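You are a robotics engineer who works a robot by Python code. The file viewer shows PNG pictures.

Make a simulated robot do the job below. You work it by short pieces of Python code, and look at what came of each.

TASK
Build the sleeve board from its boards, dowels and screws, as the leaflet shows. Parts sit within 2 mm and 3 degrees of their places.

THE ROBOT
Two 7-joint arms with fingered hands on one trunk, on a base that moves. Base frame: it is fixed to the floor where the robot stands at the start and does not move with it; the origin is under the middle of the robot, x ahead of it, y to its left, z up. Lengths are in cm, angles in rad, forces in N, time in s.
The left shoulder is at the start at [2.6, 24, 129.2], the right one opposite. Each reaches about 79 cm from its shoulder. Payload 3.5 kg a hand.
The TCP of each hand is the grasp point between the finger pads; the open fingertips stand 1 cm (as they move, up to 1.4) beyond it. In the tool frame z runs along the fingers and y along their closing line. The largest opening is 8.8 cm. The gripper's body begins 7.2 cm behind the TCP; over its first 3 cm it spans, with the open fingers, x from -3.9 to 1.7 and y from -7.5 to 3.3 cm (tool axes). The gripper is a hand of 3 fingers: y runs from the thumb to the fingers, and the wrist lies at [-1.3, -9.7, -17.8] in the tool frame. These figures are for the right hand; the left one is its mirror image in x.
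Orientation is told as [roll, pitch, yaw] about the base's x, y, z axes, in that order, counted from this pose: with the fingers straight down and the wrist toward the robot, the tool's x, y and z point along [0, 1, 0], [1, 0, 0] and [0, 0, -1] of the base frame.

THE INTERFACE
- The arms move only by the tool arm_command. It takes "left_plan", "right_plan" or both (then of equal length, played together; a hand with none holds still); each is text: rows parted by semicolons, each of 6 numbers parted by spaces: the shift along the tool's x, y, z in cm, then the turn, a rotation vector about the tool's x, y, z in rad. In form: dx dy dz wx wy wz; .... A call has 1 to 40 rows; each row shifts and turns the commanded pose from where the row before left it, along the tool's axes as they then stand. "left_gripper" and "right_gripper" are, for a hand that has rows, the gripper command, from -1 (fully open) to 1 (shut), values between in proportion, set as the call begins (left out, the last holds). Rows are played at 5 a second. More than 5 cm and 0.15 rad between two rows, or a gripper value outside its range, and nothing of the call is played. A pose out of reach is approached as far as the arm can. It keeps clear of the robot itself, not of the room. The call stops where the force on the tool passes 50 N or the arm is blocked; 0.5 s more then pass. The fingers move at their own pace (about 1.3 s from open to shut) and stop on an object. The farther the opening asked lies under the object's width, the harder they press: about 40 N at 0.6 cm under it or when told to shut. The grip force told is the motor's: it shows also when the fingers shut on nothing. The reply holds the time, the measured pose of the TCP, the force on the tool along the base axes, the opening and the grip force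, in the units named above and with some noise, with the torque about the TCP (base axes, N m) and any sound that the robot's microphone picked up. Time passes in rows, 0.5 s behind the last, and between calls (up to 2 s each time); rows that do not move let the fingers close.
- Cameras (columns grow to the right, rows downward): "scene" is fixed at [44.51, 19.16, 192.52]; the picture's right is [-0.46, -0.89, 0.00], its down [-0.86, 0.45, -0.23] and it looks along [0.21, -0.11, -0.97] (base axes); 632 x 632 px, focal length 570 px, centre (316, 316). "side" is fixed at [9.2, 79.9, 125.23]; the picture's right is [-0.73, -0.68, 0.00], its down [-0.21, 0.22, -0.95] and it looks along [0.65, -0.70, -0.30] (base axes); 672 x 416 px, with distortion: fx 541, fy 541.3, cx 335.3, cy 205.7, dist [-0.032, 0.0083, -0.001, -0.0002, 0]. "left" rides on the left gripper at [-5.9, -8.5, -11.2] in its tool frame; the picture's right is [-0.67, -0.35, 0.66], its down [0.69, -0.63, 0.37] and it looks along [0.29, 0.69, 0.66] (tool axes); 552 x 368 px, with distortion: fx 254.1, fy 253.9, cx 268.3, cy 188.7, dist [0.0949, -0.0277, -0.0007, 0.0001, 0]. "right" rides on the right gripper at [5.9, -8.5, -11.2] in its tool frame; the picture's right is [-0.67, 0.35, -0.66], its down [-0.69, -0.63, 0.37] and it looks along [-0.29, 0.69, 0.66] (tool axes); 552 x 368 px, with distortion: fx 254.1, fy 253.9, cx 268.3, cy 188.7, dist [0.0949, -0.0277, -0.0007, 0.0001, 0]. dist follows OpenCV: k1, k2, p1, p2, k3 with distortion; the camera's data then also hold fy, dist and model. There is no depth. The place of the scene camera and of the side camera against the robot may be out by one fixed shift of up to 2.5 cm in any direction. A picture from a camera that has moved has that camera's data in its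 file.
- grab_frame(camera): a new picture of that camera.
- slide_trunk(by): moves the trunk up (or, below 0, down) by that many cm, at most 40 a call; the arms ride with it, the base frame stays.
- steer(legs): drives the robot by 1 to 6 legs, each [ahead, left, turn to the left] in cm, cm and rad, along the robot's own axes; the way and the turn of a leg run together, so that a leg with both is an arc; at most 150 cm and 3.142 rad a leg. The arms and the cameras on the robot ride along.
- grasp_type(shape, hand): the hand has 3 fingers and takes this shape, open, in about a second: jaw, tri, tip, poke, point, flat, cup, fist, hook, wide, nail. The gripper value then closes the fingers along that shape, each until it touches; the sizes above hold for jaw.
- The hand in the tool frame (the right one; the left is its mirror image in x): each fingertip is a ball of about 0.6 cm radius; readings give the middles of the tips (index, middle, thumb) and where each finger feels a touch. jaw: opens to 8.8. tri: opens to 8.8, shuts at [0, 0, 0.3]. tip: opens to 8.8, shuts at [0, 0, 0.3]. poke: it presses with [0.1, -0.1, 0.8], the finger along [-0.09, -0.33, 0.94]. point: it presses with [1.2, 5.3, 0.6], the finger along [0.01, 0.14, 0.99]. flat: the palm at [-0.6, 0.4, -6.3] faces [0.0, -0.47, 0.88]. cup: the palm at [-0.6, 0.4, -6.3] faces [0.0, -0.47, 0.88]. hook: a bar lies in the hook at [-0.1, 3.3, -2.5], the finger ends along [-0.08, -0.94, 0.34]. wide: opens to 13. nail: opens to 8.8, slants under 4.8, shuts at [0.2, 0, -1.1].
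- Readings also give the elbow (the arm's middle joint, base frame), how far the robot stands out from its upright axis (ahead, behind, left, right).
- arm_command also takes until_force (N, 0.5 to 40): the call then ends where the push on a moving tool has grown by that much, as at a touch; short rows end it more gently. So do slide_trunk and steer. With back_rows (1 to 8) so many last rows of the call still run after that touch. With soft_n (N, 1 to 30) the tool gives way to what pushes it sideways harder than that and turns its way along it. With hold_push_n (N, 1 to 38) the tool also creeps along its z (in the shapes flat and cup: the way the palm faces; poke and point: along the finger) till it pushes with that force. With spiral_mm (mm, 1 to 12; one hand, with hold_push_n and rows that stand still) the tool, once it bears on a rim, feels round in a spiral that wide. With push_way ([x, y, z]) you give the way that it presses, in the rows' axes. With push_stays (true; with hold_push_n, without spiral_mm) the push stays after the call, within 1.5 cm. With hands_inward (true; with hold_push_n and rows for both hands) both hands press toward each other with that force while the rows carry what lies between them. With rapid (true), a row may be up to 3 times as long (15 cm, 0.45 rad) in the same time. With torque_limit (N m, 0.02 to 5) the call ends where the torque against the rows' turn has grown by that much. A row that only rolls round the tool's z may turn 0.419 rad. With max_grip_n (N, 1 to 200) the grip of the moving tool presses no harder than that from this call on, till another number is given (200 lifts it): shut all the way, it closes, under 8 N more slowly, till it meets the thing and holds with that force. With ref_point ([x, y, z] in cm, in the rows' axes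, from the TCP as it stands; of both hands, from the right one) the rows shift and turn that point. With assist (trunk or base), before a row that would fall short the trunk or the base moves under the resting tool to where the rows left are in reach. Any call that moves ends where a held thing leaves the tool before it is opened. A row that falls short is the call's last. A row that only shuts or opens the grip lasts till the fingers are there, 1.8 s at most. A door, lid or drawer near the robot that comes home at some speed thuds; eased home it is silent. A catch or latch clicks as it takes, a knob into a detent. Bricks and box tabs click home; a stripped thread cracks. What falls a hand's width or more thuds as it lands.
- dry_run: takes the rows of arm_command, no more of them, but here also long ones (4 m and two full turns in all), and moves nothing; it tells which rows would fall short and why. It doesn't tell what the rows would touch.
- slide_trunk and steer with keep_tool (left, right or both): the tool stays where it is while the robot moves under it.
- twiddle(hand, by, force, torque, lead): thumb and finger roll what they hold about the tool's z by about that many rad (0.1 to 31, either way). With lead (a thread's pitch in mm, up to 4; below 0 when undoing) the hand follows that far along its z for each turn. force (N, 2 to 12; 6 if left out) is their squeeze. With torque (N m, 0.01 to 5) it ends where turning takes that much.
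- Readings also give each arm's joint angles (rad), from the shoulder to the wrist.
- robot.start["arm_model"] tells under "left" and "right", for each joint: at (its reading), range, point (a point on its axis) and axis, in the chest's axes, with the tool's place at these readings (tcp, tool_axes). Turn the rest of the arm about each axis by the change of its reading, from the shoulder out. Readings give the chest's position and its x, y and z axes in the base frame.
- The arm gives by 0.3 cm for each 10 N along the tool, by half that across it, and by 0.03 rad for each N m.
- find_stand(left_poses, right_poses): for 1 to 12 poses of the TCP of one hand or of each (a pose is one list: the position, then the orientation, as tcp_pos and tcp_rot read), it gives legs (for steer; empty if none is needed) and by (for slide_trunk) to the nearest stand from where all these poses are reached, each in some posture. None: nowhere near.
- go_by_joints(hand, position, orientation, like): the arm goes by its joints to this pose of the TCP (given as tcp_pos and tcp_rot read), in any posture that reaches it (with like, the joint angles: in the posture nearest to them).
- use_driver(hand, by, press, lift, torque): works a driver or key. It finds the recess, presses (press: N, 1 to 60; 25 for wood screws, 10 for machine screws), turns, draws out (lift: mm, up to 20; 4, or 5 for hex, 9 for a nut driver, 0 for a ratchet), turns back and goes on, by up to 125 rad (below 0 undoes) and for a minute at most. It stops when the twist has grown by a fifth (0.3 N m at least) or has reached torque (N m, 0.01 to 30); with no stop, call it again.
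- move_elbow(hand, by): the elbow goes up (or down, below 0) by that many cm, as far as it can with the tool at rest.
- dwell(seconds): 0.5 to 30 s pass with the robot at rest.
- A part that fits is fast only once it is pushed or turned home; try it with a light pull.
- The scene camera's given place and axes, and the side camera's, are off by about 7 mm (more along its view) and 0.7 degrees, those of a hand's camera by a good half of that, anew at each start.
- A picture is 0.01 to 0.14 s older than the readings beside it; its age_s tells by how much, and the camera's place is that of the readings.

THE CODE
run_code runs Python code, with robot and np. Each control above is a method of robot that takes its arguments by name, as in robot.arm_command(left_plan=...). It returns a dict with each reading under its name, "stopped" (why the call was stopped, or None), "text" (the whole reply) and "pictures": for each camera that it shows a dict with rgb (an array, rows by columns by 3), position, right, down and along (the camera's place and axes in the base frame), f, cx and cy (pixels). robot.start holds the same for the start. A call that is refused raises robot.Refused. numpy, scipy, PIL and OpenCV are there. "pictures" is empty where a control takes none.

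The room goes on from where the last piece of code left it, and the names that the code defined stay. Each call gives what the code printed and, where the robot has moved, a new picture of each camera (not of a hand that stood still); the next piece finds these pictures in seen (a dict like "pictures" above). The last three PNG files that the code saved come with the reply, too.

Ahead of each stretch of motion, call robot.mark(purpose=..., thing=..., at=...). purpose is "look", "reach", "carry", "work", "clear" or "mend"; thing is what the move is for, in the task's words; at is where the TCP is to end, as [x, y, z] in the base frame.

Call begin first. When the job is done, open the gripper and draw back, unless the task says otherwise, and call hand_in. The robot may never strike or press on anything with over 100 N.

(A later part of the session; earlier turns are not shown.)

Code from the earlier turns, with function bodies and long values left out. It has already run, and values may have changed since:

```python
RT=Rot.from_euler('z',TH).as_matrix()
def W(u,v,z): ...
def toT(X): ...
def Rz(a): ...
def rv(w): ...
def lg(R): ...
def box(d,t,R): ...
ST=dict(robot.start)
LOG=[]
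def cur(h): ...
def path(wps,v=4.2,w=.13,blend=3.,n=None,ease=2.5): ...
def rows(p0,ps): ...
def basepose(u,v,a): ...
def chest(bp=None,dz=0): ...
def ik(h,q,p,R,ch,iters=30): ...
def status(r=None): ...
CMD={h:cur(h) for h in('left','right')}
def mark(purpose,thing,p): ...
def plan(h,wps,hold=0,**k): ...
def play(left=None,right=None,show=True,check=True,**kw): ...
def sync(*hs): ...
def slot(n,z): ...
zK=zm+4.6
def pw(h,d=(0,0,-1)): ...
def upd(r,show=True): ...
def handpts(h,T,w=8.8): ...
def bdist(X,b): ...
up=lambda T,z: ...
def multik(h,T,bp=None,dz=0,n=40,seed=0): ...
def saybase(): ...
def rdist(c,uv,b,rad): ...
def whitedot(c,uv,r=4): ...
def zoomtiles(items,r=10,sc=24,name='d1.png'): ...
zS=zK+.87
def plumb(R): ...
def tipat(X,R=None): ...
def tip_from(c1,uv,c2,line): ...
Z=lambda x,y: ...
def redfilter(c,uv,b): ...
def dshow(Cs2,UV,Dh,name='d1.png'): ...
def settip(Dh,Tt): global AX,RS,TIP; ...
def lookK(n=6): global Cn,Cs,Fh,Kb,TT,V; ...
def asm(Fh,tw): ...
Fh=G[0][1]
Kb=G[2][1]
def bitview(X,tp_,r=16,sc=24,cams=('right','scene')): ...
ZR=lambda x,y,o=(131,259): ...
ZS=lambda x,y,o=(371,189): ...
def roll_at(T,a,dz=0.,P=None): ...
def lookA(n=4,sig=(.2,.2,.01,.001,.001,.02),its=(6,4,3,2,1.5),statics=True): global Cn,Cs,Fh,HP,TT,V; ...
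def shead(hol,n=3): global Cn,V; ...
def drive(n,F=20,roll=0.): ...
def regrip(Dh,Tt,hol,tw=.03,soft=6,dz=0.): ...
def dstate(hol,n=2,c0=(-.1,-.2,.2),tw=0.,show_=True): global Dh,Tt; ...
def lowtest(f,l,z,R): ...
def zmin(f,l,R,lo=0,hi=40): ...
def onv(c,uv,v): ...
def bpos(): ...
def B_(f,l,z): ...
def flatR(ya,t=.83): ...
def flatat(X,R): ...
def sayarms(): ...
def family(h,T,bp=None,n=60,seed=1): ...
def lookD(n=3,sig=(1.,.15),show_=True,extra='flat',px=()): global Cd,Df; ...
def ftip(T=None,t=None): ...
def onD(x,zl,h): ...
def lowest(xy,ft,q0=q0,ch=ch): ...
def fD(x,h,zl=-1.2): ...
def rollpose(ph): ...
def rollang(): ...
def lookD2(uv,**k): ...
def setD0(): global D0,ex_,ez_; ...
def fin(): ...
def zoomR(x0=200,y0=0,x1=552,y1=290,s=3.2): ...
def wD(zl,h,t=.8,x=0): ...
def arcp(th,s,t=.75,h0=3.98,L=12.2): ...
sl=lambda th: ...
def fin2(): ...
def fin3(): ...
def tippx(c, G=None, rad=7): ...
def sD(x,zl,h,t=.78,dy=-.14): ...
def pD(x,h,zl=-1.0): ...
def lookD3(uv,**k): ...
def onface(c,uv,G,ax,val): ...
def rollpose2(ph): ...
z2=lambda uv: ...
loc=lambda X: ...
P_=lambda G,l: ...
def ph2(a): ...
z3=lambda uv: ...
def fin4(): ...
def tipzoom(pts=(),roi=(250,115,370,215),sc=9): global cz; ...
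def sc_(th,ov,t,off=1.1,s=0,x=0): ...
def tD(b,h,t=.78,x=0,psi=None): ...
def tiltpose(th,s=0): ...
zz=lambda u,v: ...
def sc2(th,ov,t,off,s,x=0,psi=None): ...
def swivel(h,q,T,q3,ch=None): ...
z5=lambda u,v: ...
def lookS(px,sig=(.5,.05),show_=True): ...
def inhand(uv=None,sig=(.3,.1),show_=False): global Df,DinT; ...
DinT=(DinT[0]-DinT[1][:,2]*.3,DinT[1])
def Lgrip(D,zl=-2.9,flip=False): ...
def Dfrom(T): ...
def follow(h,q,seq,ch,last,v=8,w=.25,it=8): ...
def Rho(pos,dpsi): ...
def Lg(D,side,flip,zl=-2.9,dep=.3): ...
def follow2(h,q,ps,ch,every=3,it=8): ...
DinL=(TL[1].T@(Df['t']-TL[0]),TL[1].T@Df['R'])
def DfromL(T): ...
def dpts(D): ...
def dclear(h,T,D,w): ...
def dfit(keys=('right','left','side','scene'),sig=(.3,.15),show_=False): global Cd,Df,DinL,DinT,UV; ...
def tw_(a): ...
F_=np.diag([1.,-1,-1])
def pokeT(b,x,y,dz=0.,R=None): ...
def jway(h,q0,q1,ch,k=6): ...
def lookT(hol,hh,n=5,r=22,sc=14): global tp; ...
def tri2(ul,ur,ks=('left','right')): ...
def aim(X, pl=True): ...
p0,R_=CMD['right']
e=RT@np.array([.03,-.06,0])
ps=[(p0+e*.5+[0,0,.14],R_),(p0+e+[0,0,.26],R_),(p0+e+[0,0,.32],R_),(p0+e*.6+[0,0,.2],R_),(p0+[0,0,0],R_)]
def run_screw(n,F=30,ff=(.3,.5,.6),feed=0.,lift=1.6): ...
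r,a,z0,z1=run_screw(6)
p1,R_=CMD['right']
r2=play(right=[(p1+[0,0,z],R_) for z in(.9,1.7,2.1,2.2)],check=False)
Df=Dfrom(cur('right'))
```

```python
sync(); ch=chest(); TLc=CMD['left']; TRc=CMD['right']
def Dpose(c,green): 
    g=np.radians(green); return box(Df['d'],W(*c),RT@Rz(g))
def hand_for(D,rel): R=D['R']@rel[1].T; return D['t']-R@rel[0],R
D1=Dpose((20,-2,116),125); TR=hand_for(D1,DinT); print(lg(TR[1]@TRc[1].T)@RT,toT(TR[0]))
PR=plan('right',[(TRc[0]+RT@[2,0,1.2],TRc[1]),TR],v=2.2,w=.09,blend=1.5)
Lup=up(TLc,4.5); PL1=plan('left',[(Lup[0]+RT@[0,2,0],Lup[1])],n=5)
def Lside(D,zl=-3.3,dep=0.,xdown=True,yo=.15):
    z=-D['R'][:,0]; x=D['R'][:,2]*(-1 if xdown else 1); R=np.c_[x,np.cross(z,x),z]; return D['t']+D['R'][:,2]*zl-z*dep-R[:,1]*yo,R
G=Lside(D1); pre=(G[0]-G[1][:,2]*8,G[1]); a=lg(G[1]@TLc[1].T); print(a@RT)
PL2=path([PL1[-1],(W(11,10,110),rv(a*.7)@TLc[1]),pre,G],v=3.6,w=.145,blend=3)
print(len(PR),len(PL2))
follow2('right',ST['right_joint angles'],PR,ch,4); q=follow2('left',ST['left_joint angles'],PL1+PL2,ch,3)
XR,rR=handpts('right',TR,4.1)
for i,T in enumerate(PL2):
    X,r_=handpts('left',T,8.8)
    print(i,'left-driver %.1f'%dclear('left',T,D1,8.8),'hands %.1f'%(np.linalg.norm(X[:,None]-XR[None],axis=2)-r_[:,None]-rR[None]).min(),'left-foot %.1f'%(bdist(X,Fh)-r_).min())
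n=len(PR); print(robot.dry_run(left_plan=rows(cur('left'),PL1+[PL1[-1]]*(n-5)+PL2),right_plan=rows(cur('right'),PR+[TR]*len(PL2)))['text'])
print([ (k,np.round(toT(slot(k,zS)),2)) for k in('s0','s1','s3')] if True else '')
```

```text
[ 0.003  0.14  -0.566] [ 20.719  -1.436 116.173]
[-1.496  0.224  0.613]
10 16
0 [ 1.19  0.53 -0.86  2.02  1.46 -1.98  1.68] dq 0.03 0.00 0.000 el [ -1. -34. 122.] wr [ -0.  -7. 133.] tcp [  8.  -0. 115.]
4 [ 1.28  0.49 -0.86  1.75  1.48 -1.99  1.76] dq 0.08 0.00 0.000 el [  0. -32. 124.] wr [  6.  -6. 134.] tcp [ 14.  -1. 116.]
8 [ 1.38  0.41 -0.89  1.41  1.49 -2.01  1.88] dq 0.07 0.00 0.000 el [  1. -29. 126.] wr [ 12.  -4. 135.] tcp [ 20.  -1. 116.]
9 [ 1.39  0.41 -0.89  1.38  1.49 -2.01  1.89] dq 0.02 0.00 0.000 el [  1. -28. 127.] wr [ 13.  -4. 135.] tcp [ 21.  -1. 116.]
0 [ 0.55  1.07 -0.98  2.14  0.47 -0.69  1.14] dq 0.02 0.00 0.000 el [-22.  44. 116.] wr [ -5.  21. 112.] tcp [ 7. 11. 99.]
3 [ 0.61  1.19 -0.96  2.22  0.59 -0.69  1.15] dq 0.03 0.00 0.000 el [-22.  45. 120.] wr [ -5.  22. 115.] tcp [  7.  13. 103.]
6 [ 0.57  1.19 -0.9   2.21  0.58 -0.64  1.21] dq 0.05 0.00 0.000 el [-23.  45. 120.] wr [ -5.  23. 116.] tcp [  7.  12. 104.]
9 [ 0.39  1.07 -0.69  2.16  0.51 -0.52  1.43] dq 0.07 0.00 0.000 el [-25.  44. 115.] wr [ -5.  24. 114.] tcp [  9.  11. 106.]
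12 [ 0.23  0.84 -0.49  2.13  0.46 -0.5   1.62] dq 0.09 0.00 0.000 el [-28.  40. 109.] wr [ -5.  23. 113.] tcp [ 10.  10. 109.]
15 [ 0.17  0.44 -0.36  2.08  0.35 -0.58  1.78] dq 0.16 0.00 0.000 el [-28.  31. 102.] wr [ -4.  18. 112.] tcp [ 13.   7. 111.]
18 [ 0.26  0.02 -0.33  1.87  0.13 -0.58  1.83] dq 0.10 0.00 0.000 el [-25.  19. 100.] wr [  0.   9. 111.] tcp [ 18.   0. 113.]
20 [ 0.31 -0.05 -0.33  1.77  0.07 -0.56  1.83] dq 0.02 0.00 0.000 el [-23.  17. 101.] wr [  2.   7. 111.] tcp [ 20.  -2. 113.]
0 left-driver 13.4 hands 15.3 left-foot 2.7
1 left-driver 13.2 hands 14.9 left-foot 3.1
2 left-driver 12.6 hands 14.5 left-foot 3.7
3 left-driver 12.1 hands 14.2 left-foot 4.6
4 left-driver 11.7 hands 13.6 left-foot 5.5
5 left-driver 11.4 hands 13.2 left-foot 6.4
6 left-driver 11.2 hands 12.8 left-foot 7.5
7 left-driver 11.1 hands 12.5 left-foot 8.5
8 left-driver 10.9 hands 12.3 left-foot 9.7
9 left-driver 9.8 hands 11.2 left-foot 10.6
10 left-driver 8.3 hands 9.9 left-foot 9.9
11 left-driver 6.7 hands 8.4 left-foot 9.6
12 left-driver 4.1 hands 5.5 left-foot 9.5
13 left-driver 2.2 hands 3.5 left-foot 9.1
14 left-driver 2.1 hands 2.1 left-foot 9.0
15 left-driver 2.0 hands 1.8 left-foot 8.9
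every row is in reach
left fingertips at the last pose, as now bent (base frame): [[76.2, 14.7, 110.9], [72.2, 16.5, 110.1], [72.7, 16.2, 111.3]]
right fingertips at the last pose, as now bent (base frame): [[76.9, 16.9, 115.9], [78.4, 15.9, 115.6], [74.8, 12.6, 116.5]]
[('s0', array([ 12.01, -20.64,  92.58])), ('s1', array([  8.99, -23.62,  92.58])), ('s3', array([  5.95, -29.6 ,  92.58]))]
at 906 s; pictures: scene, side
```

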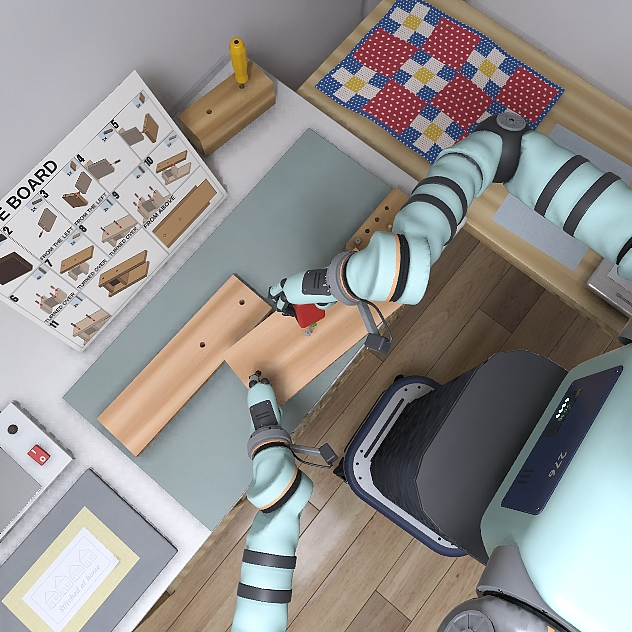

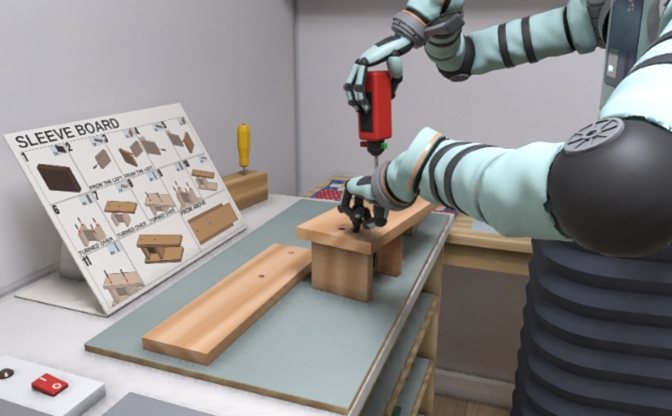

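```python
mark('mend','electric driver: twisted in the fingers, grip it anew',G[0])
f0=np.array(ST['right_fingertips'])
Lup=up(TLc,5.8); PL1=plan('left',[up(TLc,2),(Lup[0]+RT@[0,2,0],Lup[1])],n=7,blend=1)
r=play(left=PL1,right=PR,check=False,show=False); print(r.get('stopped'),ST['right_fingertips']); sync('left')
if not r.get('stopped') and ST['right_grip_width']>1.5:
    upd(robot.grasp_type(shape='jaw',hand='left'),False); sync('left')
    PL2=plan('left',[(W(11,10,110),rv(a*.7)@TLc[1]),pre,G],v=3.6,w=.145,blend=3)
    if np.abs(np.array(ST['right_fingertips'])-f0).max()<.5:
        r=play(left=PL2,check=False,show=False,left_gripper=-1); print(r.get('stopped'),ST['right_fingertips'])
        if not r.get('stopped') and np.abs(np.array(ST['right_fingertips'])-f0).max()<.5:
            r=play(left=[G]*5,check=False,show=False,left_gripper=1,max_grip_n=200)
status(r); sayarms(); print(ST['left_fingertips'],ST['right_fingertips'])
```

```text
None [[0.77, 1.21, 0.21], [-0.58, 2.51, 0.27], [-2.69, -1.93, -0.43]]
None [[0.77, 1.21, 0.21], [-0.45, 2.54, 0.27], [-2.81, -1.87, -0.53]]
L [ 19.948  -2.102 112.85 ] dcmd [ 0.071 -0.016  0.15 ] [-0.001 -0.006 -0.006] F [-4.3 -3.4  0.9] M [ 0.07 -0.06  0.01] w 3.87 39.7
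R [ 21.079  -1.334 116.15 ] dcmd [ 0.36   0.102 -0.023] [ 0.     0.003 -0.007] F [ 4.   2.5 -0.1] M [ 0.08 -0.14  0.  ] w 2.57 40.2
  > left_touch: [[-0.42, 2.39, 0.62], [1.0, 2.24, 0.33], [0.0, -1.83, 0.17]]
  > right_touch: [[0.69, 1.1, 0.15], [-0.64, 2.3, 0.24], [-2.48, -1.74, -0.39]]
  > left joints allow a turn about the tool's z of: [5.236, -0.349]
  > stops so far: 1, the hardest at 77 N
left [ 0.3  -0.03 -0.35  1.81  0.06 -0.56  1.85] elbow [-23.  17. 101.]
right [ 1.38  0.4  -0.87  1.4   1.5  -2.05  1.92] elbow [  1. -28. 126.]
chest [-36.066  -5.497 129.07 ] pitch 0.026 [-36.5, 9.0] [60.9, 25.4, 30.0, 32.6]
[[-0.41, 2.71, 0.6], [0.96, 2.55, 0.29], [0.03, -2.06, 0.2]] [[0.77, 1.21, 0.21], [-0.45, 2.54, 0.27], [-2.71, -1.88, -0.42]]
at 917 s; pictures: scene, right, left, side
```

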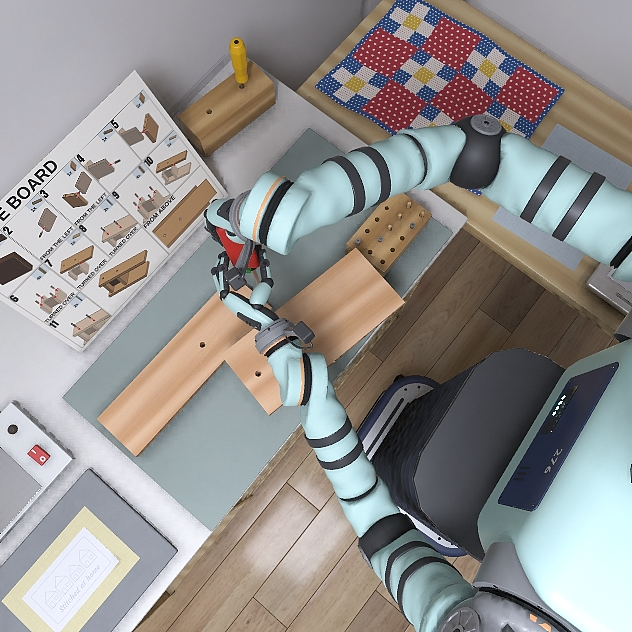

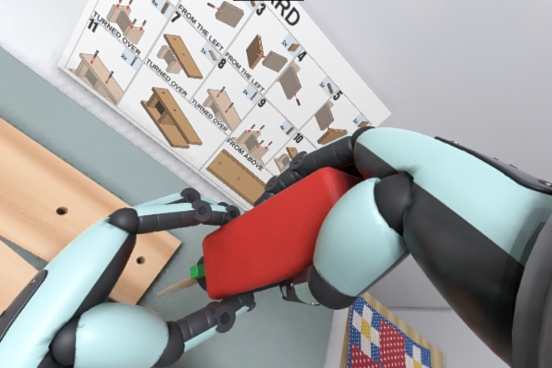

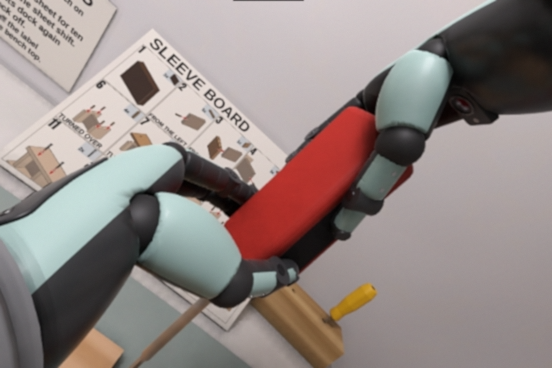

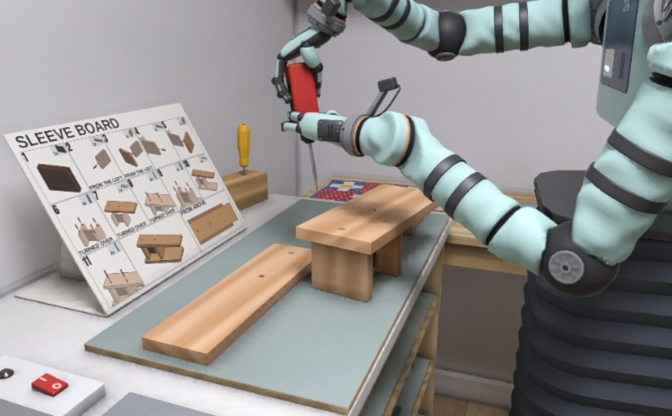

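```python
Df=Dfrom(cur('right')); dfit(sig=(.6,.2),show_=True); print('driver in left tool',DinL[0],np.round(DinL[1],2))
print(toT(Kb['t']),Kb['d'],zK,zS)
```

```text
right tips on driver [[0.69, -2.09, -0.13], [-1.09, -2.33, -0.05], [0.02, 2.55, 0.16]] in tool [[0.77, 1.21, 0.21], [-0.45, 2.54, 0.27], [-2.71, -1.88, -0.42]]
   left tips on driver [[0.11, -2.22, -2.82], [0.17, -2.23, -4.23], [0.46, 2.45, -3.91]] in tool [[-0.41, 2.71, 0.6], [0.96, 2.55, 0.29], [0.03, -2.06, 0.2]]
   driver [ 21.196  -2.48  116.184] yaw 2.186 axis [ 0.199 -0.081  0.977]
driver in left tool [-3.407  0.854  1.289] [[-0.18 -0.12 -0.98]
 [-0.01 -0.99  0.12]
 [-0.98  0.03  0.18]]
[  8.97  -26.619  89.441] [ 9.007 15.003  4.597] 91.71347608714868 92.58347608714868
at 917 s; pictures: e1.png
```

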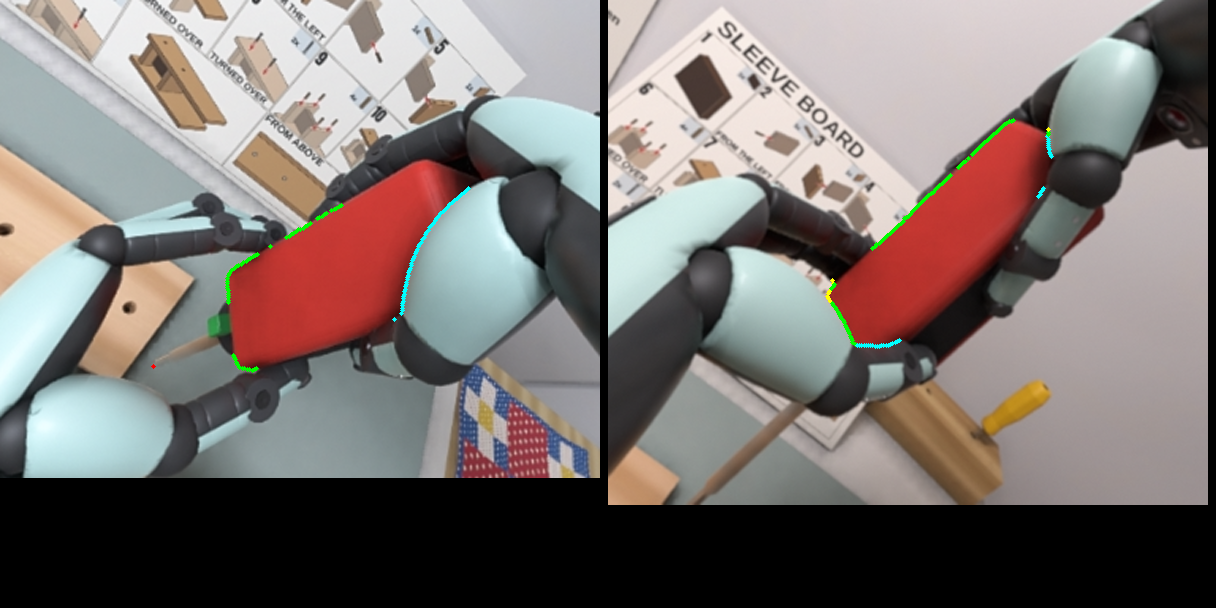

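```python
def Rside(tip,phi,xdown=True,zl=1.7,zc=-3.3,yc=-.1):
    f=np.radians(phi); z=RT@[np.cos(f),np.sin(f),0]; x=np.array([0,0,-1. if xdown else 1.]); R=np.c_[x,np.cross(z,x),z]
    return tip+[0,0,16.55+zl]-R@[0,yc,zc],R
holB=P_(Fh,(0,12.07,.9)); print(toT(holB))
for xd in(True,False):
    print('=== xdown',xd)
    for nm,tip,phis,bp in(('handover',W(20,-2,99.5),(70,95,120),None),('block',slot('s0',zS),(10,50),None),('B',holB+[0,0,1],(60,100),None),('holder',W(51.6,-23.6,86.5),(-15,),basepose(-31.5,-8.5,.68)),('holder BS+',W(51.6,-23.6,86.5),(-15,),basepose(-32,-7,.4))):
        for phi in phis:
            print(nm,phi); multik('right',Rside(tip,phi,xd),bp,n=14)
```

```text
[ 9.419 10.119 97.891]
=== xdown True
handover 70
   [ 1.36  0.6  -1.44  0.96 -0.27  1.42 -0.68] elbow [  1. -34. 126.] wrist [ 24. -19. 119.]
   [ 1.03  0.37 -0.52  0.94 -1.31  1.61 -0.33] elbow [ -2. -31. 117.] wrist [ 24. -19. 119.]
   [ 1.35  0.6  -1.41  0.96 -2.63 -1.41 -3.  ] elbow [  1. -34. 126.] wrist [ 24. -19. 119.]
   [ 0.97  0.15 -0.06  0.94  2.44 -1.89 -2.27] elbow [ -3. -27. 114.] wrist [ 24. -19. 119.]
handover 95
handover 120
block 10
   [ 0.24  1.03 -0.56  2.1   2.76  0.07  2.89] elbow [-21. -53. 113.] wrist [ -1. -33. 112.]
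   [ 0.12  0.81 -0.34  2.09 -1.95  0.27  1.07] elbow [-23. -50. 108.] wrist [ -1. -33. 112.]
   [ 0.47  1.22 -0.89  2.11  1.77  0.33 -2.41] elbow [-17. -55. 119.] wrist [ -1. -33. 112.]
   [ 0.2   0.97 -0.5   2.1   0.69 -0.09 -1.29] elbow [-21. -52. 112.] wrist [ -1. -33. 112.]
   [ 0.24  1.03 -0.56  2.1  -0.32 -0.07 -0.26] elbow [-21. -53. 113.] wrist [ -1. -33. 112.]
   [ 0.98  1.34 -1.55  2.12 -1.14 -0.73  1.21] elbow [-12. -54. 127.] wrist [ -1. -33. 112.]
block 50
   [ 0.86  1.23 -1.23  1.66 -0.11  1.03 -0.82] elbow [-11. -53. 124.] wrist [ 10. -38. 112.]
   [ 0.35  0.74 -0.24  1.64 -1.23  1.32 -0.16] elbow [-17. -47. 109.] wrist [ 10. -38. 112.]
   [ 0.33  0.39  0.12  1.64  2.43 -1.74 -2.21] elbow [-17. -39. 104.] wrist [ 10. -38. 112.]
B 60
   [ 1.32  0.57 -1.4   1.54  0.17  0.49 -0.63] elbow [  1. -33. 125.] wrist [ 10.  -7. 118.]
   [ 0.9   0.33 -0.78  1.53 -1.27  0.76  0.27] elbow [ -4. -31. 112.] wrist [ 10.  -7. 118.]
   [ 0.73  0.08 -0.45  1.52  1.96 -1.13 -2.24] elbow [ -9. -26. 108.] wrist [ 10.  -7. 118.]
B 100
   [ 1.41  0.15 -1.32  0.62 -0.74  1.93 -0.82] elbow [ -0. -21. 124.] wrist [ 21.  -2. 118.]
   [ 1.46  0.16 -1.47  0.62 -2.47 -1.93 -2.76] elbow [  0. -21. 125.] wrist [ 21.  -2. 118.]
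   [ 1.18 -0.14 -0.08  0.6   2.65 -2.35 -2.16] elbow [ -4. -17. 118.] wrist [ 21.  -2. 118.]
holder -15
   [ 0.35  0.71  0.29  0.97 -0.98  0.21 -0.16] elbow [  7. -33. 109.] wrist [ 35. -29. 106.]
   [ 0.33  0.76  0.19  0.97  2.59 -0.17  2.84] elbow [  7. -34. 110.] wrist [ 35. -29. 106.]
   [ 0.33  0.93 -0.15  0.97 -2.18 -0.21  1.68] elbow [  8. -37. 113.] wrist [ 35. -29. 106.]
   [ 0.69  1.26 -1.26  0.99  1.73  0.72 -1.88] elbow [ 13. -37. 122.] wrist [ 35. -29. 106.]
   [ 0.95  1.27 -1.78  0.99 -0.78 -0.91  1.8 ] elbow [ 14. -35. 125.] wrist [ 35. -29. 106.]
holder BS+ -15
=== xdown False
handover 70
   [ 1.32  0.75 -1.55  1.81  2.38  1.06  0.14] elbow [ -0. -39. 126.] wrist [  6. -12. 116.]
   [ 0.45 -0.03 -0.28  1.78  0.36 -0.7   1.71] elbow [-16. -25. 103.] wrist [  6. -12. 116.]
   [ 1.47  0.74 -1.73  1.81 -0.16 -1.14 -2.25] elbow [  0. -37. 130.] wrist [  6. -12. 116.]
handover 95
   [ 1.39  0.82 -1.65  1.65  1.76  0.55  1.08] elbow [ -1. -40. 129.] wrist [ 12. -17. 116.]
   [ 0.88  0.67 -0.9   1.63 -2.37  0.1  -1.31] elbow [ -5. -41. 116.] wrist [ 12. -17. 116.]
   [ 0.74  0.53 -0.66  1.63  1.31 -0.31  1.3 ] elbow [ -7. -38. 111.] wrist [ 12. -17. 116.]
   [ 1.48  0.81 -1.77  1.64 -1.06 -0.64 -1.7 ] elbow [ -0. -39. 131.] wrist [ 12. -17. 116.]
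handover 120
   [ 1.55  0.71 -1.91  1.28  0.72  0.94  2.03] elbow [  1. -36. 131.] wrist [ 19. -19. 116.]
   [ 0.81  0.35 -0.41  1.27  2.27 -1.05  0.63] elbow [ -6. -33. 111.] wrist [ 19. -19. 116.]
   [ 1.05  0.65 -1.02  1.28 -0.47  0.72  2.85] elbow [ -2. -38. 119.] wrist [ 19. -19. 116.]
   [ 1.47  0.73 -1.77  1.29 -2.11 -0.86 -0.56] elbow [  0. -37. 130.] wrist [ 19. -19. 116.]
block 10
   [ 0.38  0.46 -0.83  2.03  1.49  1.99 -0.95] elbow [-17. -39. 104.] wrist [ -4. -14. 110.]
   [-0.03 -0.23 -0.31  2.   -1.13 -0.97  2.78] elbow [-30. -21. 100.] wrist [ -4. -14. 110.]
   [ 0.57  0.61 -1.04  2.04  0.02 -2.31 -2.43] elbow [-12. -41. 108.] wrist [ -4. -14. 110.]
   [ 1.86  0.31 -2.47  2.02  1.72 -2.52 -0.72] elbow [  1. -23. 136.] wrist [ -4. -14. 110.]
block 50
   [ 0.82  1.12 -1.43  2.2   1.98  1.44 -0.05] elbow [-11. -51. 121.] wrist [ -5. -26. 110.]
   [-0.02  0.37 -0.3   2.16 -0.19 -0.61  2.37] elbow [-28. -39. 101.] wrist [ -5. -26. 110.]
   [-0.09 -0.22  0.04  2.16 -2.85  0.66 -2.36] elbow [-31. -23. 100.] wrist [ -5. -26. 110.]
   [ 0.95  1.13 -1.59  2.2  -0.28 -1.53 -2.25] elbow [ -9. -51. 123.] wrist [ -5. -26. 110.]
   [-0.09 -0.04 -0.07  2.16  0.4  -0.58  1.46] elbow [-31. -28.  99.] wrist [ -5. -26. 110.]
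B 60
   [ 1.04  0.22 -1.27  1.8   2.14  1.62 -0.6 ] elbow [ -3. -26. 114.] wrist [ -6.   2. 116.]
   [ 0.32 -0.29 -0.7   1.77 -0.57 -0.88  2.42] elbow [-22. -18. 102.] wrist [ -6.   2. 116.]
   [ 1.33  0.27 -1.53  1.8   0.23 -1.81 -2.39] elbow [  0. -25. 122.] wrist [ -6.   2. 116.]
B 100
   [ 1.49  0.55 -1.72  1.79  2.17  0.8   0.54] elbow [  1. -32. 129.] wrist [  2.  -6. 116.]
   [ 0.61  0.17 -0.69  1.77 -2.7   0.53 -1.72] elbow [-11. -29. 105.] wrist [  2.  -6. 116.]
   [ 0.56  0.1  -0.63  1.76  0.8  -0.59  1.56] elbow [-13. -27. 104.] wrist [  2.  -6. 116.]
   [ 1.56  0.53 -1.8   1.79 -0.55 -0.86 -2.08] elbow [  2. -31. 130.] wrist [  2.  -6. 116.]
holder -15
holder BS+ -15
at 917 s; pictures: none, as the robot has not moved
```

```python
sync(); ch=chest(); TLc=CMD['left']; TRc=CMD['right']
phi=60
D2=Dpose((19,-1,116.5),phi); TL2=hand_for(D2,DinL); print('left turn',lg(TL2[1]@TLc[1].T)@RT,toT(TL2[0]))
def Rgrip(D,zl=1.5,zc=-3.3,yc=.15):
    z=D['R'][:,0]; x=-D['R'][:,2]; R=np.c_[x,np.cross(z,x),z]; return D['t']+D['R'][:,2]*zl-R@[0,yc,zc],R
GR=Rgrip(D2); preR=(GR[0]-GR[1][:,2]*8.5,GR[1])
out=(TRc[0]+Df['R'][:,2]*7.5,TRc[1])
qa=ik('right',ST['right_joint angles'],*out,ch)[0]; qb=ik('right',[1.0,.5,-.8,1.4,-.9,1.0,-.2],*preR,ch)[0]; print(qa,qb)
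J=jway('right',qa,qb,ch,6)
for T in J: print(np.round(toT(T[0]),1),np.round(T[1][:,2]@RT,2),np.round(T[1][:,1]@RT,2))
print(toT(out[0]),toT(preR[0]))
```

```text
left turn [-0.185 -0.132 -1.143] [ 18.974  -0.237 112.837]
[ 1.541  0.423 -0.853  1.262  1.633 -2.082  1.851] [ 0.848  0.786 -0.732  1.528 -0.848  1.08  -0.134]
[ 28.6  -1.5 123.2] [ 0.16  0.24 -0.96] [0.98 0.06 0.18]
[ 33.2  -2.2 125.2] [ 0.47  0.32 -0.82] [0.8  0.23 0.55]
[ 34.2  -3.1 127.8] [ 0.73  0.37 -0.57] [0.4  0.44 0.8 ]
[ 31.   -3.3 128.4] [ 0.84  0.47 -0.26] [-0.13  0.64  0.76]
[ 24.6  -3.5 125.1] [ 0.75  0.66 -0.03] [-0.59  0.69  0.42]
[ 16.5  -5.6 118. ] [0.5  0.87 0.  ] [-0.87  0.5   0.  ]
[ 22.57   -1.938 123.475] [ 16.53   -5.578 118.   ]
at 917 s; pictures: none, as the robot has not moved
```

```python
pp=[W(22.5,-7,127),W(22,-11,127.5),W(20,-13,126),W(17,-13,123),W(14.8,-10.5,119.8)]
PRa=[TRc]*2+plan('right',[out]+[(p,T[1]) for p,T in zip(pp,J[:5])]+[preR],v=2.8,w=.145,blend=2)
PLa=[TLc]*9+plan('left',[TL2],w=.1,v=2)
n=max(len(PRa),len(PLa)); PLx=PLa+[PLa[-1]]*(n-len(PLa)); PRx=PRa+[PRa[-1]]*(n-len(PRa)); print(len(PLa),len(PRa))
for i in range(2,n,2):
    Di=DfromL(PLx[i]); X,r_=handpts('left',PLx[i],4.1); XR,rR=handpts('right',PRx[i],8.8)
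    print(i,'right-driver %.1f'%dclear('right',PRx[i],Di,8.8),'hands %.1f'%(np.linalg.norm(X[:,None]-XR[None],axis=2)-r_[:,None]-rR[None]).min(),'right low %.1f'%(XR[:,2]-rR).min(),'tip',np.round(toT(P_(Di,(0,0,-16.55))),1))
q=follow2('right',ST['right_joint angles'],PRx+path([preR,GR]),ch,2); follow2('left',ST['left_joint angles'],PLa,ch,4)
print(robot.dry_run(left_plan=rows(cur('left'),PLx),right_plan=rows(cur('right'),PRx))['text'])
X,r_=handpts('left',TL2,4.1); XR,rR=handpts('right',GR,3); print('hands at grip %.1f'%(np.linalg.norm(X[:,None]-XR[None],axis=2)-r_[:,None]-rR[None]).min())
```

```text
24 29
2 right-driver -0.3 hands 2.6 right low 115.2 tip [ 18.1  -1.4 100.1]
4 right-driver 1.2 hands 6.7 right low 119.3 tip [ 18.1  -1.4 100.1]
6 right-driver 2.9 hands 10.5 right low 124.0 tip [ 18.1  -1.4 100.1]
8 right-driver 5.6 hands 12.2 right low 125.0 tip [ 18.1  -1.4 100.1]
10 right-driver 6.5 hands 12.8 right low 124.1 tip [ 18.2  -1.3 100.1]
12 right-driver 7.6 hands 13.5 right low 122.8 tip [ 18.4  -1.1 100. ]
14 right-driver 9.2 hands 14.5 right low 121.5 tip [ 18.6  -1.  100. ]
16 right-driver 8.3 hands 15.0 right low 119.0 tip [ 18.8  -0.9 100. ]
18 right-driver 7.2 hands 14.9 right low 115.0 tip [18.9 -0.9 99.9]
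20 right-driver 6.1 hands 13.5 right low 111.9 tip [19.  -0.9 99.9]
22 right-driver 5.8 hands 12.0 right low 109.8 tip [19.  -1.  99.9]
24 right-driver 5.0 hands 9.7 right low 109.1 tip [19.  -1.  99.9]
26 right-driver 3.7 hands 7.2 right low 109.6 tip [19.  -1.  99.9]
28 right-driver 3.4 hands 6.2 right low 110.0 tip [19.  -1.  99.9]
0 [ 1.38  0.4  -0.88  1.39  1.49 -2.04  1.9 ] dq 0.01 0.00 0.000 el [  1. -28. 126.] wr [ 13.  -3. 135.] tcp [ 21.  -1. 116.]
2 [ 1.39  0.4  -0.88  1.38  1.5  -2.04  1.9 ] dq 0.01 0.00 0.000 el [  1. -28. 127.] wr [ 13.  -3. 135.] tcp [ 21.  -1. 117.]
4 [ 1.47  0.41 -0.85  1.32  1.58 -2.08  1.88] dq 0.05 0.00 0.000 el [  2. -28. 129.] wr [ 14.  -4. 139.] tcp [ 22.  -2. 121.]
6 [ 1.45  0.53 -0.78  1.47  1.53 -2.01  1.81] dq 0.17 0.00 0.000 el [  2. -31. 130.] wr [ 13.  -8. 142.] tcp [ 23.  -4. 125.]
8 [ 1.29  0.69 -0.67  1.75  1.32 -1.79  1.64] dq 0.13 0.00 0.000 el [  0. -38. 127.] wr [  9. -14. 141.] tcp [ 22.  -8. 127.]
10 [ 1.11  0.79 -0.59  1.95  1.07 -1.52  1.42] dq 0.15 0.00 0.000 el [ -2. -42. 124.] wr [  7. -19. 138.] tcp [ 22. -10. 127.]
12 [ 0.94  0.86 -0.55  2.07  0.8  -1.21  1.2 ] dq 0.15 0.00 0.000 el [ -5. -45. 121.] wr [  5. -22. 134.] tcp [ 21. -12. 127.]
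14 [ 0.78  0.92 -0.53  2.14  0.53 -0.87  1.  ] dq 0.18 0.00 0.000 el [ -8. -48. 118.] wr [  4. -24. 130.] tcp [ 20. -13. 126.]
16 [ 0.65  0.95 -0.53  2.14  0.26 -0.53  0.81] dq 0.16 0.00 0.000 el [-11. -49. 117.] wr [  4. -26. 126.] tcp [ 19. -13. 125.]
18 [ 0.55  0.95 -0.52  2.11  0.   -0.2   0.62] dq 0.17 0.00 0.000 el [-13. -50. 115.] wr [  4. -28. 122.] tcp [ 17. -13. 123.]
20 [ 0.52  0.93 -0.54  2.03 -0.21  0.12  0.43] dq 0.15 0.00 0.000 el [-14. -50. 114.] wr [  5. -29. 120.] tcp [ 16. -12. 122.]
22 [ 0.54  0.92 -0.57  1.94 -0.39  0.41  0.23] dq 0.14 0.00 0.000 el [-13. -49. 114.] wr [  7. -29. 118.] tcp [ 15. -11. 120.]
24 [ 0.65  0.9  -0.65  1.79 -0.54  0.68  0.05] dq 0.14 0.00 0.000 el [-11. -48. 115.] wr [ 10. -29. 118.] tcp [ 15.  -9. 119.]
26 [ 0.82  0.85 -0.76  1.61 -0.69  0.95 -0.11] dq 0.13 0.00 0.000 el [ -7. -46. 117.] wr [ 14. -27. 119.] tcp [ 16.  -7. 118.]
28 [ 0.89  0.82 -0.81  1.53 -0.75  1.05 -0.18] dq 0.03 0.00 0.000 el [ -6. -44. 118.] wr [ 16. -26. 119.] tcp [ 17.  -6. 118.]
30 [ 0.94  0.75 -0.83  1.45 -0.76  1.05 -0.18] dq 0.06 0.00 0.000 el [ -4. -42. 118.] wr [ 17. -23. 119.] tcp [ 18.  -3. 118.]
32 [ 1.04  0.61 -0.87  1.26 -0.78  1.06 -0.21] dq 0.08 0.00 0.000 el [ -2. -37. 119.] wr [ 20. -19. 119.] tcp [ 20.   1. 118.]
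33 [ 1.05  0.59 -0.87  1.23 -0.79  1.07 -0.21] dq 0.03 0.00 0.000 el [ -2. -37. 119.] wr [ 20. -18. 119.] tcp [ 21.   2. 118.]
0 [ 0.31 -0.03 -0.34  1.79  0.06 -0.55  1.85] dq 0.02 0.00 0.000 el [-23.  17. 101.] wr [  2.   7. 111.] tcp [ 20.  -2. 113.]
4 [ 0.31 -0.03 -0.35  1.79  0.06 -0.55  1.86] dq 0.00 0.00 0.000 el [-23.  17. 101.] wr [  2.   7. 111.] tcp [ 20.  -2. 113.]
8 [ 0.31 -0.03 -0.35  1.79  0.06 -0.55  1.86] dq 0.00 0.00 0.000 el [-23.  17. 101.] wr [  2.   7. 111.] tcp [ 20.  -2. 113.]
12 [ 0.45  0.32 -0.51  1.72  0.4  -0.32  1.86] dq 0.13 0.00 0.000 el [-19.  27. 104.] wr [  5.  12. 111.] tcp [ 20.  -2. 113.]
16 [ 0.87  0.71 -1.09  1.47  0.58  0.38  1.93] dq 0.20 0.00 0.000 el [-11.  35. 116.] wr [ 10.  17. 109.] tcp [ 19.  -1. 113.]
20 [ 1.14  0.63 -1.46  1.03  0.23  1.11  2.13] dq 0.18 0.00 0.000 el [ -6.  31. 120.] wr [ 17.  19. 108.] tcp [ 19.  -0. 113.]
23 [ 1.19  0.49 -1.53  0.72  0.05  1.48  2.13] dq 0.05 0.00 0.000 el [ -5.  26. 120.] wr [ 20.  19. 107.] tcp [ 19.  -0. 113.]
every row is in reach
left fingertips at the last pose, as now bent (base frame): [[76.2, 15.1, 113.6], [76.2, 15.1, 112.2], [71.5, 16.0, 112.6]]
right fingertips at the last pose, as now bent (base frame): [[72.1, 10.1, 117.3], [70.9, 10.4, 118.6], [75.2, 9.2, 120.8]]
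hands at grip 2.9
at 917 s; pictures: scene, side
```

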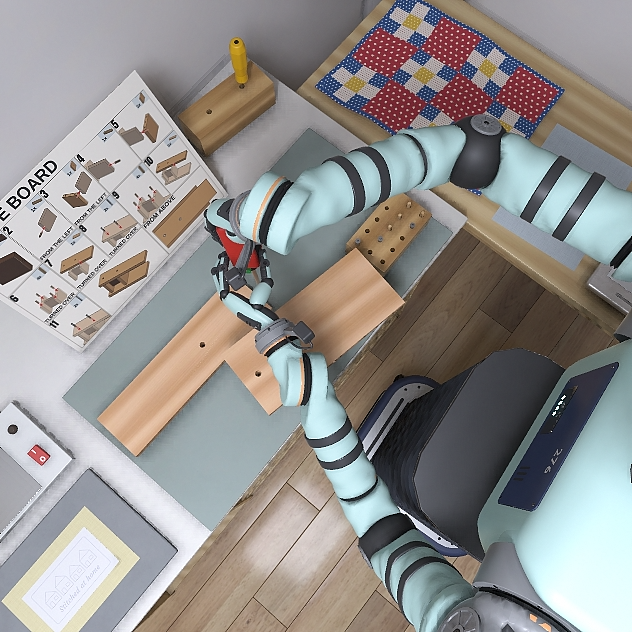

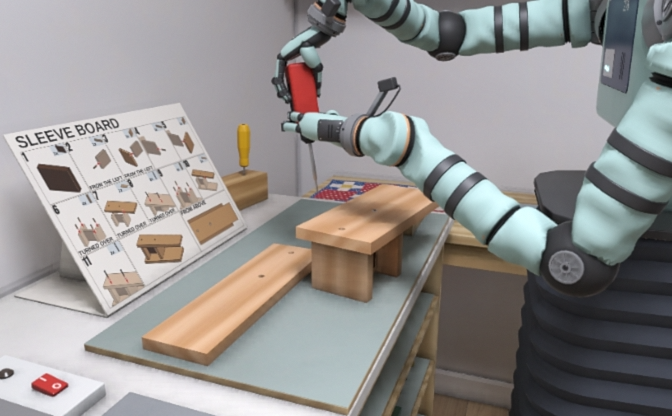

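```python
mark('mend','electric driver: take it from the side, in the palm',preR[0])
r=play(left=[TLc]+PLa,right=[TRc]+PRa,check=False,right_gripper=-1); sayarms()
Df=DfromL(cur('left')); dfit(sig=(.6,.2),show_=True); print('driver in right tool',DinT[0],np.round(DinT[1],2))
```

```text
L [ 18.901  -0.169 112.68 ] dcmd [-0.074  0.068 -0.157] [-0.001  0.009  0.002] F [ 0.2 -0.5 -0.7] M [ 0.01  0.03 -0.02] w 3.89 39.9
R [ 16.235  -5.62  117.95 ] dcmd [-0.295 -0.042 -0.05 ] [-0.004  0.001  0.006] F [-0.3 -0.6  0.5] M [-0.01  0.03  0.01] w 8.14 0.0
  > left_touch: [[-0.29, 2.44, 0.59], [0.94, 2.3, 0.28], [-0.05, -1.8, 0.24]]
  > left joints allow a turn about the tool's z of: [0.349, -1.047]
  > right joints allow a turn about the tool's z of: [2.618, -2.094]
  > stops so far: 1, the hardest at 77 N
left [ 1.18  0.52 -1.5   0.78  0.04  1.44  2.15] elbow [ -5.  27. 120.]
right [ 0.91  0.86 -0.85  1.56 -0.7   1.02 -0.2 ] elbow [ -6. -45. 119.]
chest [-36.095  -5.539 129.07 ] pitch 0.026 [-36.5, 9.0] [61.2, 25.4, 37.3, 49.3]
   right tips on driver [[-5.52, 4.39, 1.2], [-5.68, 4.61, 2.63], [-5.45, -5.34, 1.69]] in tool [[0.48, 4.81, 0.39], [-0.95, 5.04, 0.27], [-0.01, -4.91, 0.1]]
   left tips on driver [[-0.08, -2.42, -2.75], [0.11, -2.44, -4.04], [0.23, 2.26, -3.62]] in tool [[-0.22, 2.68, 0.69], [1.01, 2.56, 0.29], [0.03, -2.06, 0.2]]
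   driver [ 19.015  -0.607 116.16 ] yaw 1.014 axis [0.01  0.018 1.   ]
driver in right tool [1.767 0.217 5.722] [[ 0.02  0.   -1.  ]
 [-0.04  1.   -0.  ]
 [ 1.    0.04  0.02]]
at 930 s; pictures: scene, right, left, side, e1.png
```

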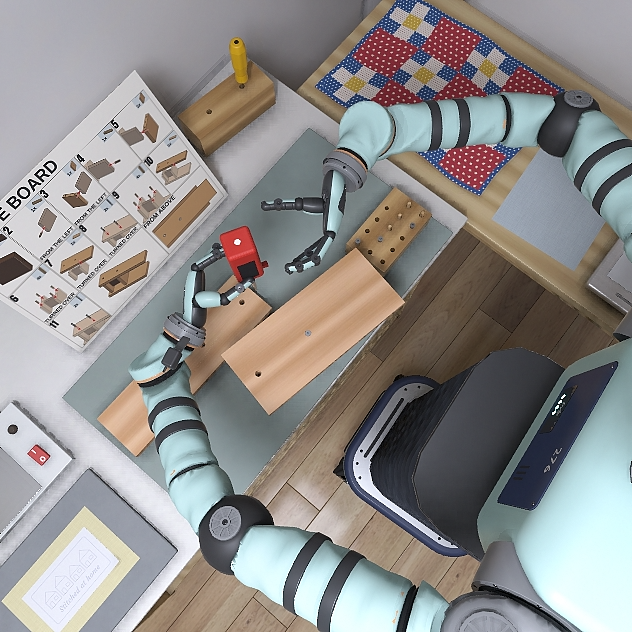

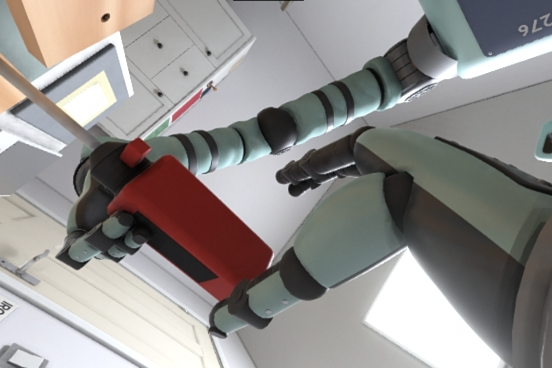

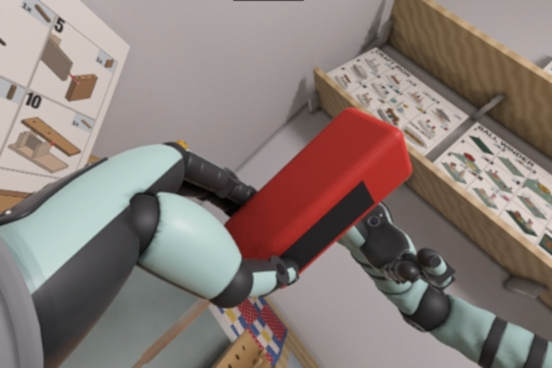

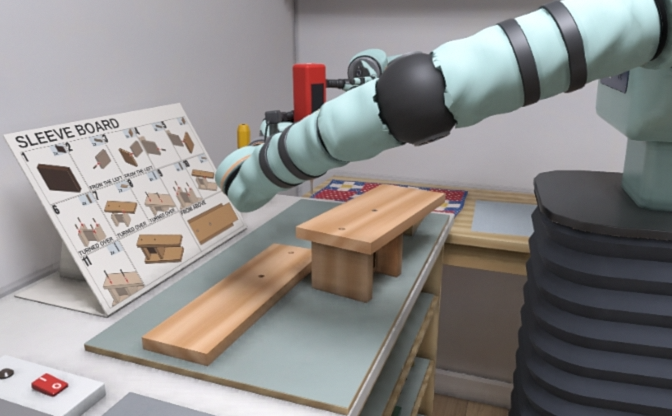

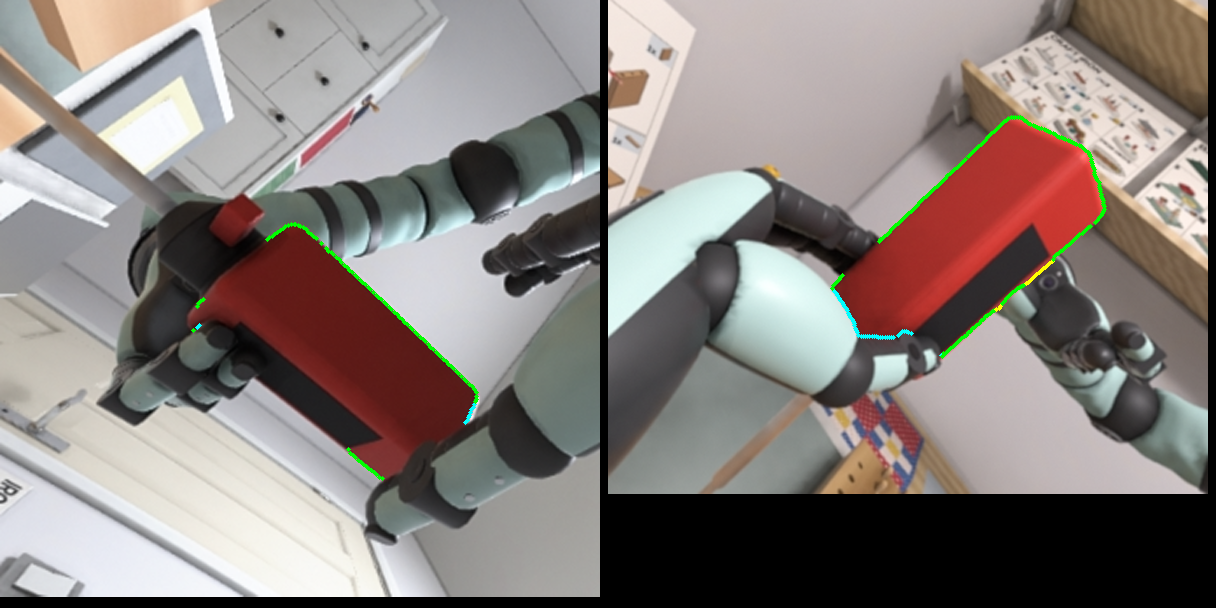

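```python
T=cur('right'); Dm=box(Df['d'],T[0]+T[1]@DinT[0],T[1]@DinT[1]); GR=Rgrip(Dm,zl=1.5,zc=-3.3,yc=.15); GR=(GR[0]+CMD['right'][0]-T[0],GR[1])
print((GR[0]-CMD['right'][0])@RT,lg(GR[1]@CMD['right'][1].T)@RT)
mark('reach','electric driver',GR[0])
r=play(right=plan('right',[(GR[0]-GR[1][:,2]*5,GR[1]),GR],v=1.7,blend=2,ease=3),right_gripper=-1)
if not r.get('stopped'): r=play(right=[GR]*7,check=False,right_gripper=1,max_grip_n=200)
dfit(sig=(.6,.2),show_=True); print('driver in right tool',DinT[0],np.round(DinT[1],2))
```

```text
[ 4.523  7.824 -0.355] [-0.018  0.009 -0.032]
L [ 18.897  -0.102 112.74 ] dcmd [-0.078  0.135 -0.097] [-0.001  0.009  0.002] F [-0.4  0.5  0. ] M [0.02 0.   0.03] w 3.89 40.1
R [ 20.668   2.123 117.65 ] dcmd [-0.385 -0.123  0.005] [-0.006 -0.     0.002] F [-0.1 -0.8  0.7] M [0.   0.   0.01] w 8.15 0.1
  > left_touch: [[-0.56, 2.42, 0.61], [0.55, 2.38, 0.29], [-0.15, -1.92, 0.24]]
  > right joints allow a turn about the tool's z of: [2.269, -2.094]
  > stops so far: 1, the hardest at 77 N
L [ 18.916  -0.132 112.84 ] dcmd [-0.058  0.105  0.003] [-0.001  0.009  0.008] F [0.  0.1 1.5] M [0.05 0.07 0.2 ] w 3.89 39.2
R [ 20.642   2.112 117.62 ] dcmd [-0.411 -0.133 -0.025] [-0.003 -0.003 -0.004] F [-0.2  0.2  0.2] M [ 0.11 -0.1  -0.21] w 3.52 40.3
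  > left_touch: [[-0.53, 2.42, 0.61], [0.86, 2.29, 0.18], [-0.03, -1.89, 0.17]]
  > right_touch: [[0.76, 2.1, -3.65], [-1.04, 2.16, -1.75], [-0.08, -2.02, -1.61]]
  > right joints allow a turn about the tool's z of: [2.269, -2.094]
  > stops so far: 1, the hardest at 77 N
   right tips on driver [[4.19, 2.27, 0.73], [3.57, 0.18, 2.16], [3.2, -1.76, 1.34]] in tool [[0.41, 2.7, 0.65], [-0.99, 0.56, 0.15], [-0.16, -1.4, -0.03]]
   left tips on driver [[-0.05, -2.38, -2.84], [0.01, -2.38, -4.3], [0.38, 2.22, -3.8]] in tool [[-0.51, 2.67, 0.56], [0.89, 2.5, 0.2], [-0.14, -2.02, 0.24]]
   driver [ 18.913  -0.653 116.465] yaw 1.094 axis [-0.012 -0.017  1.   ]
driver in right tool [ 1.32   0.095 -3.3  ] [[-0.04  0.   -1.  ]
 [ 0.08  1.   -0.  ]
 [ 1.   -0.08 -0.04]]
at 938 s; pictures: scene, right, side, e1.png
```

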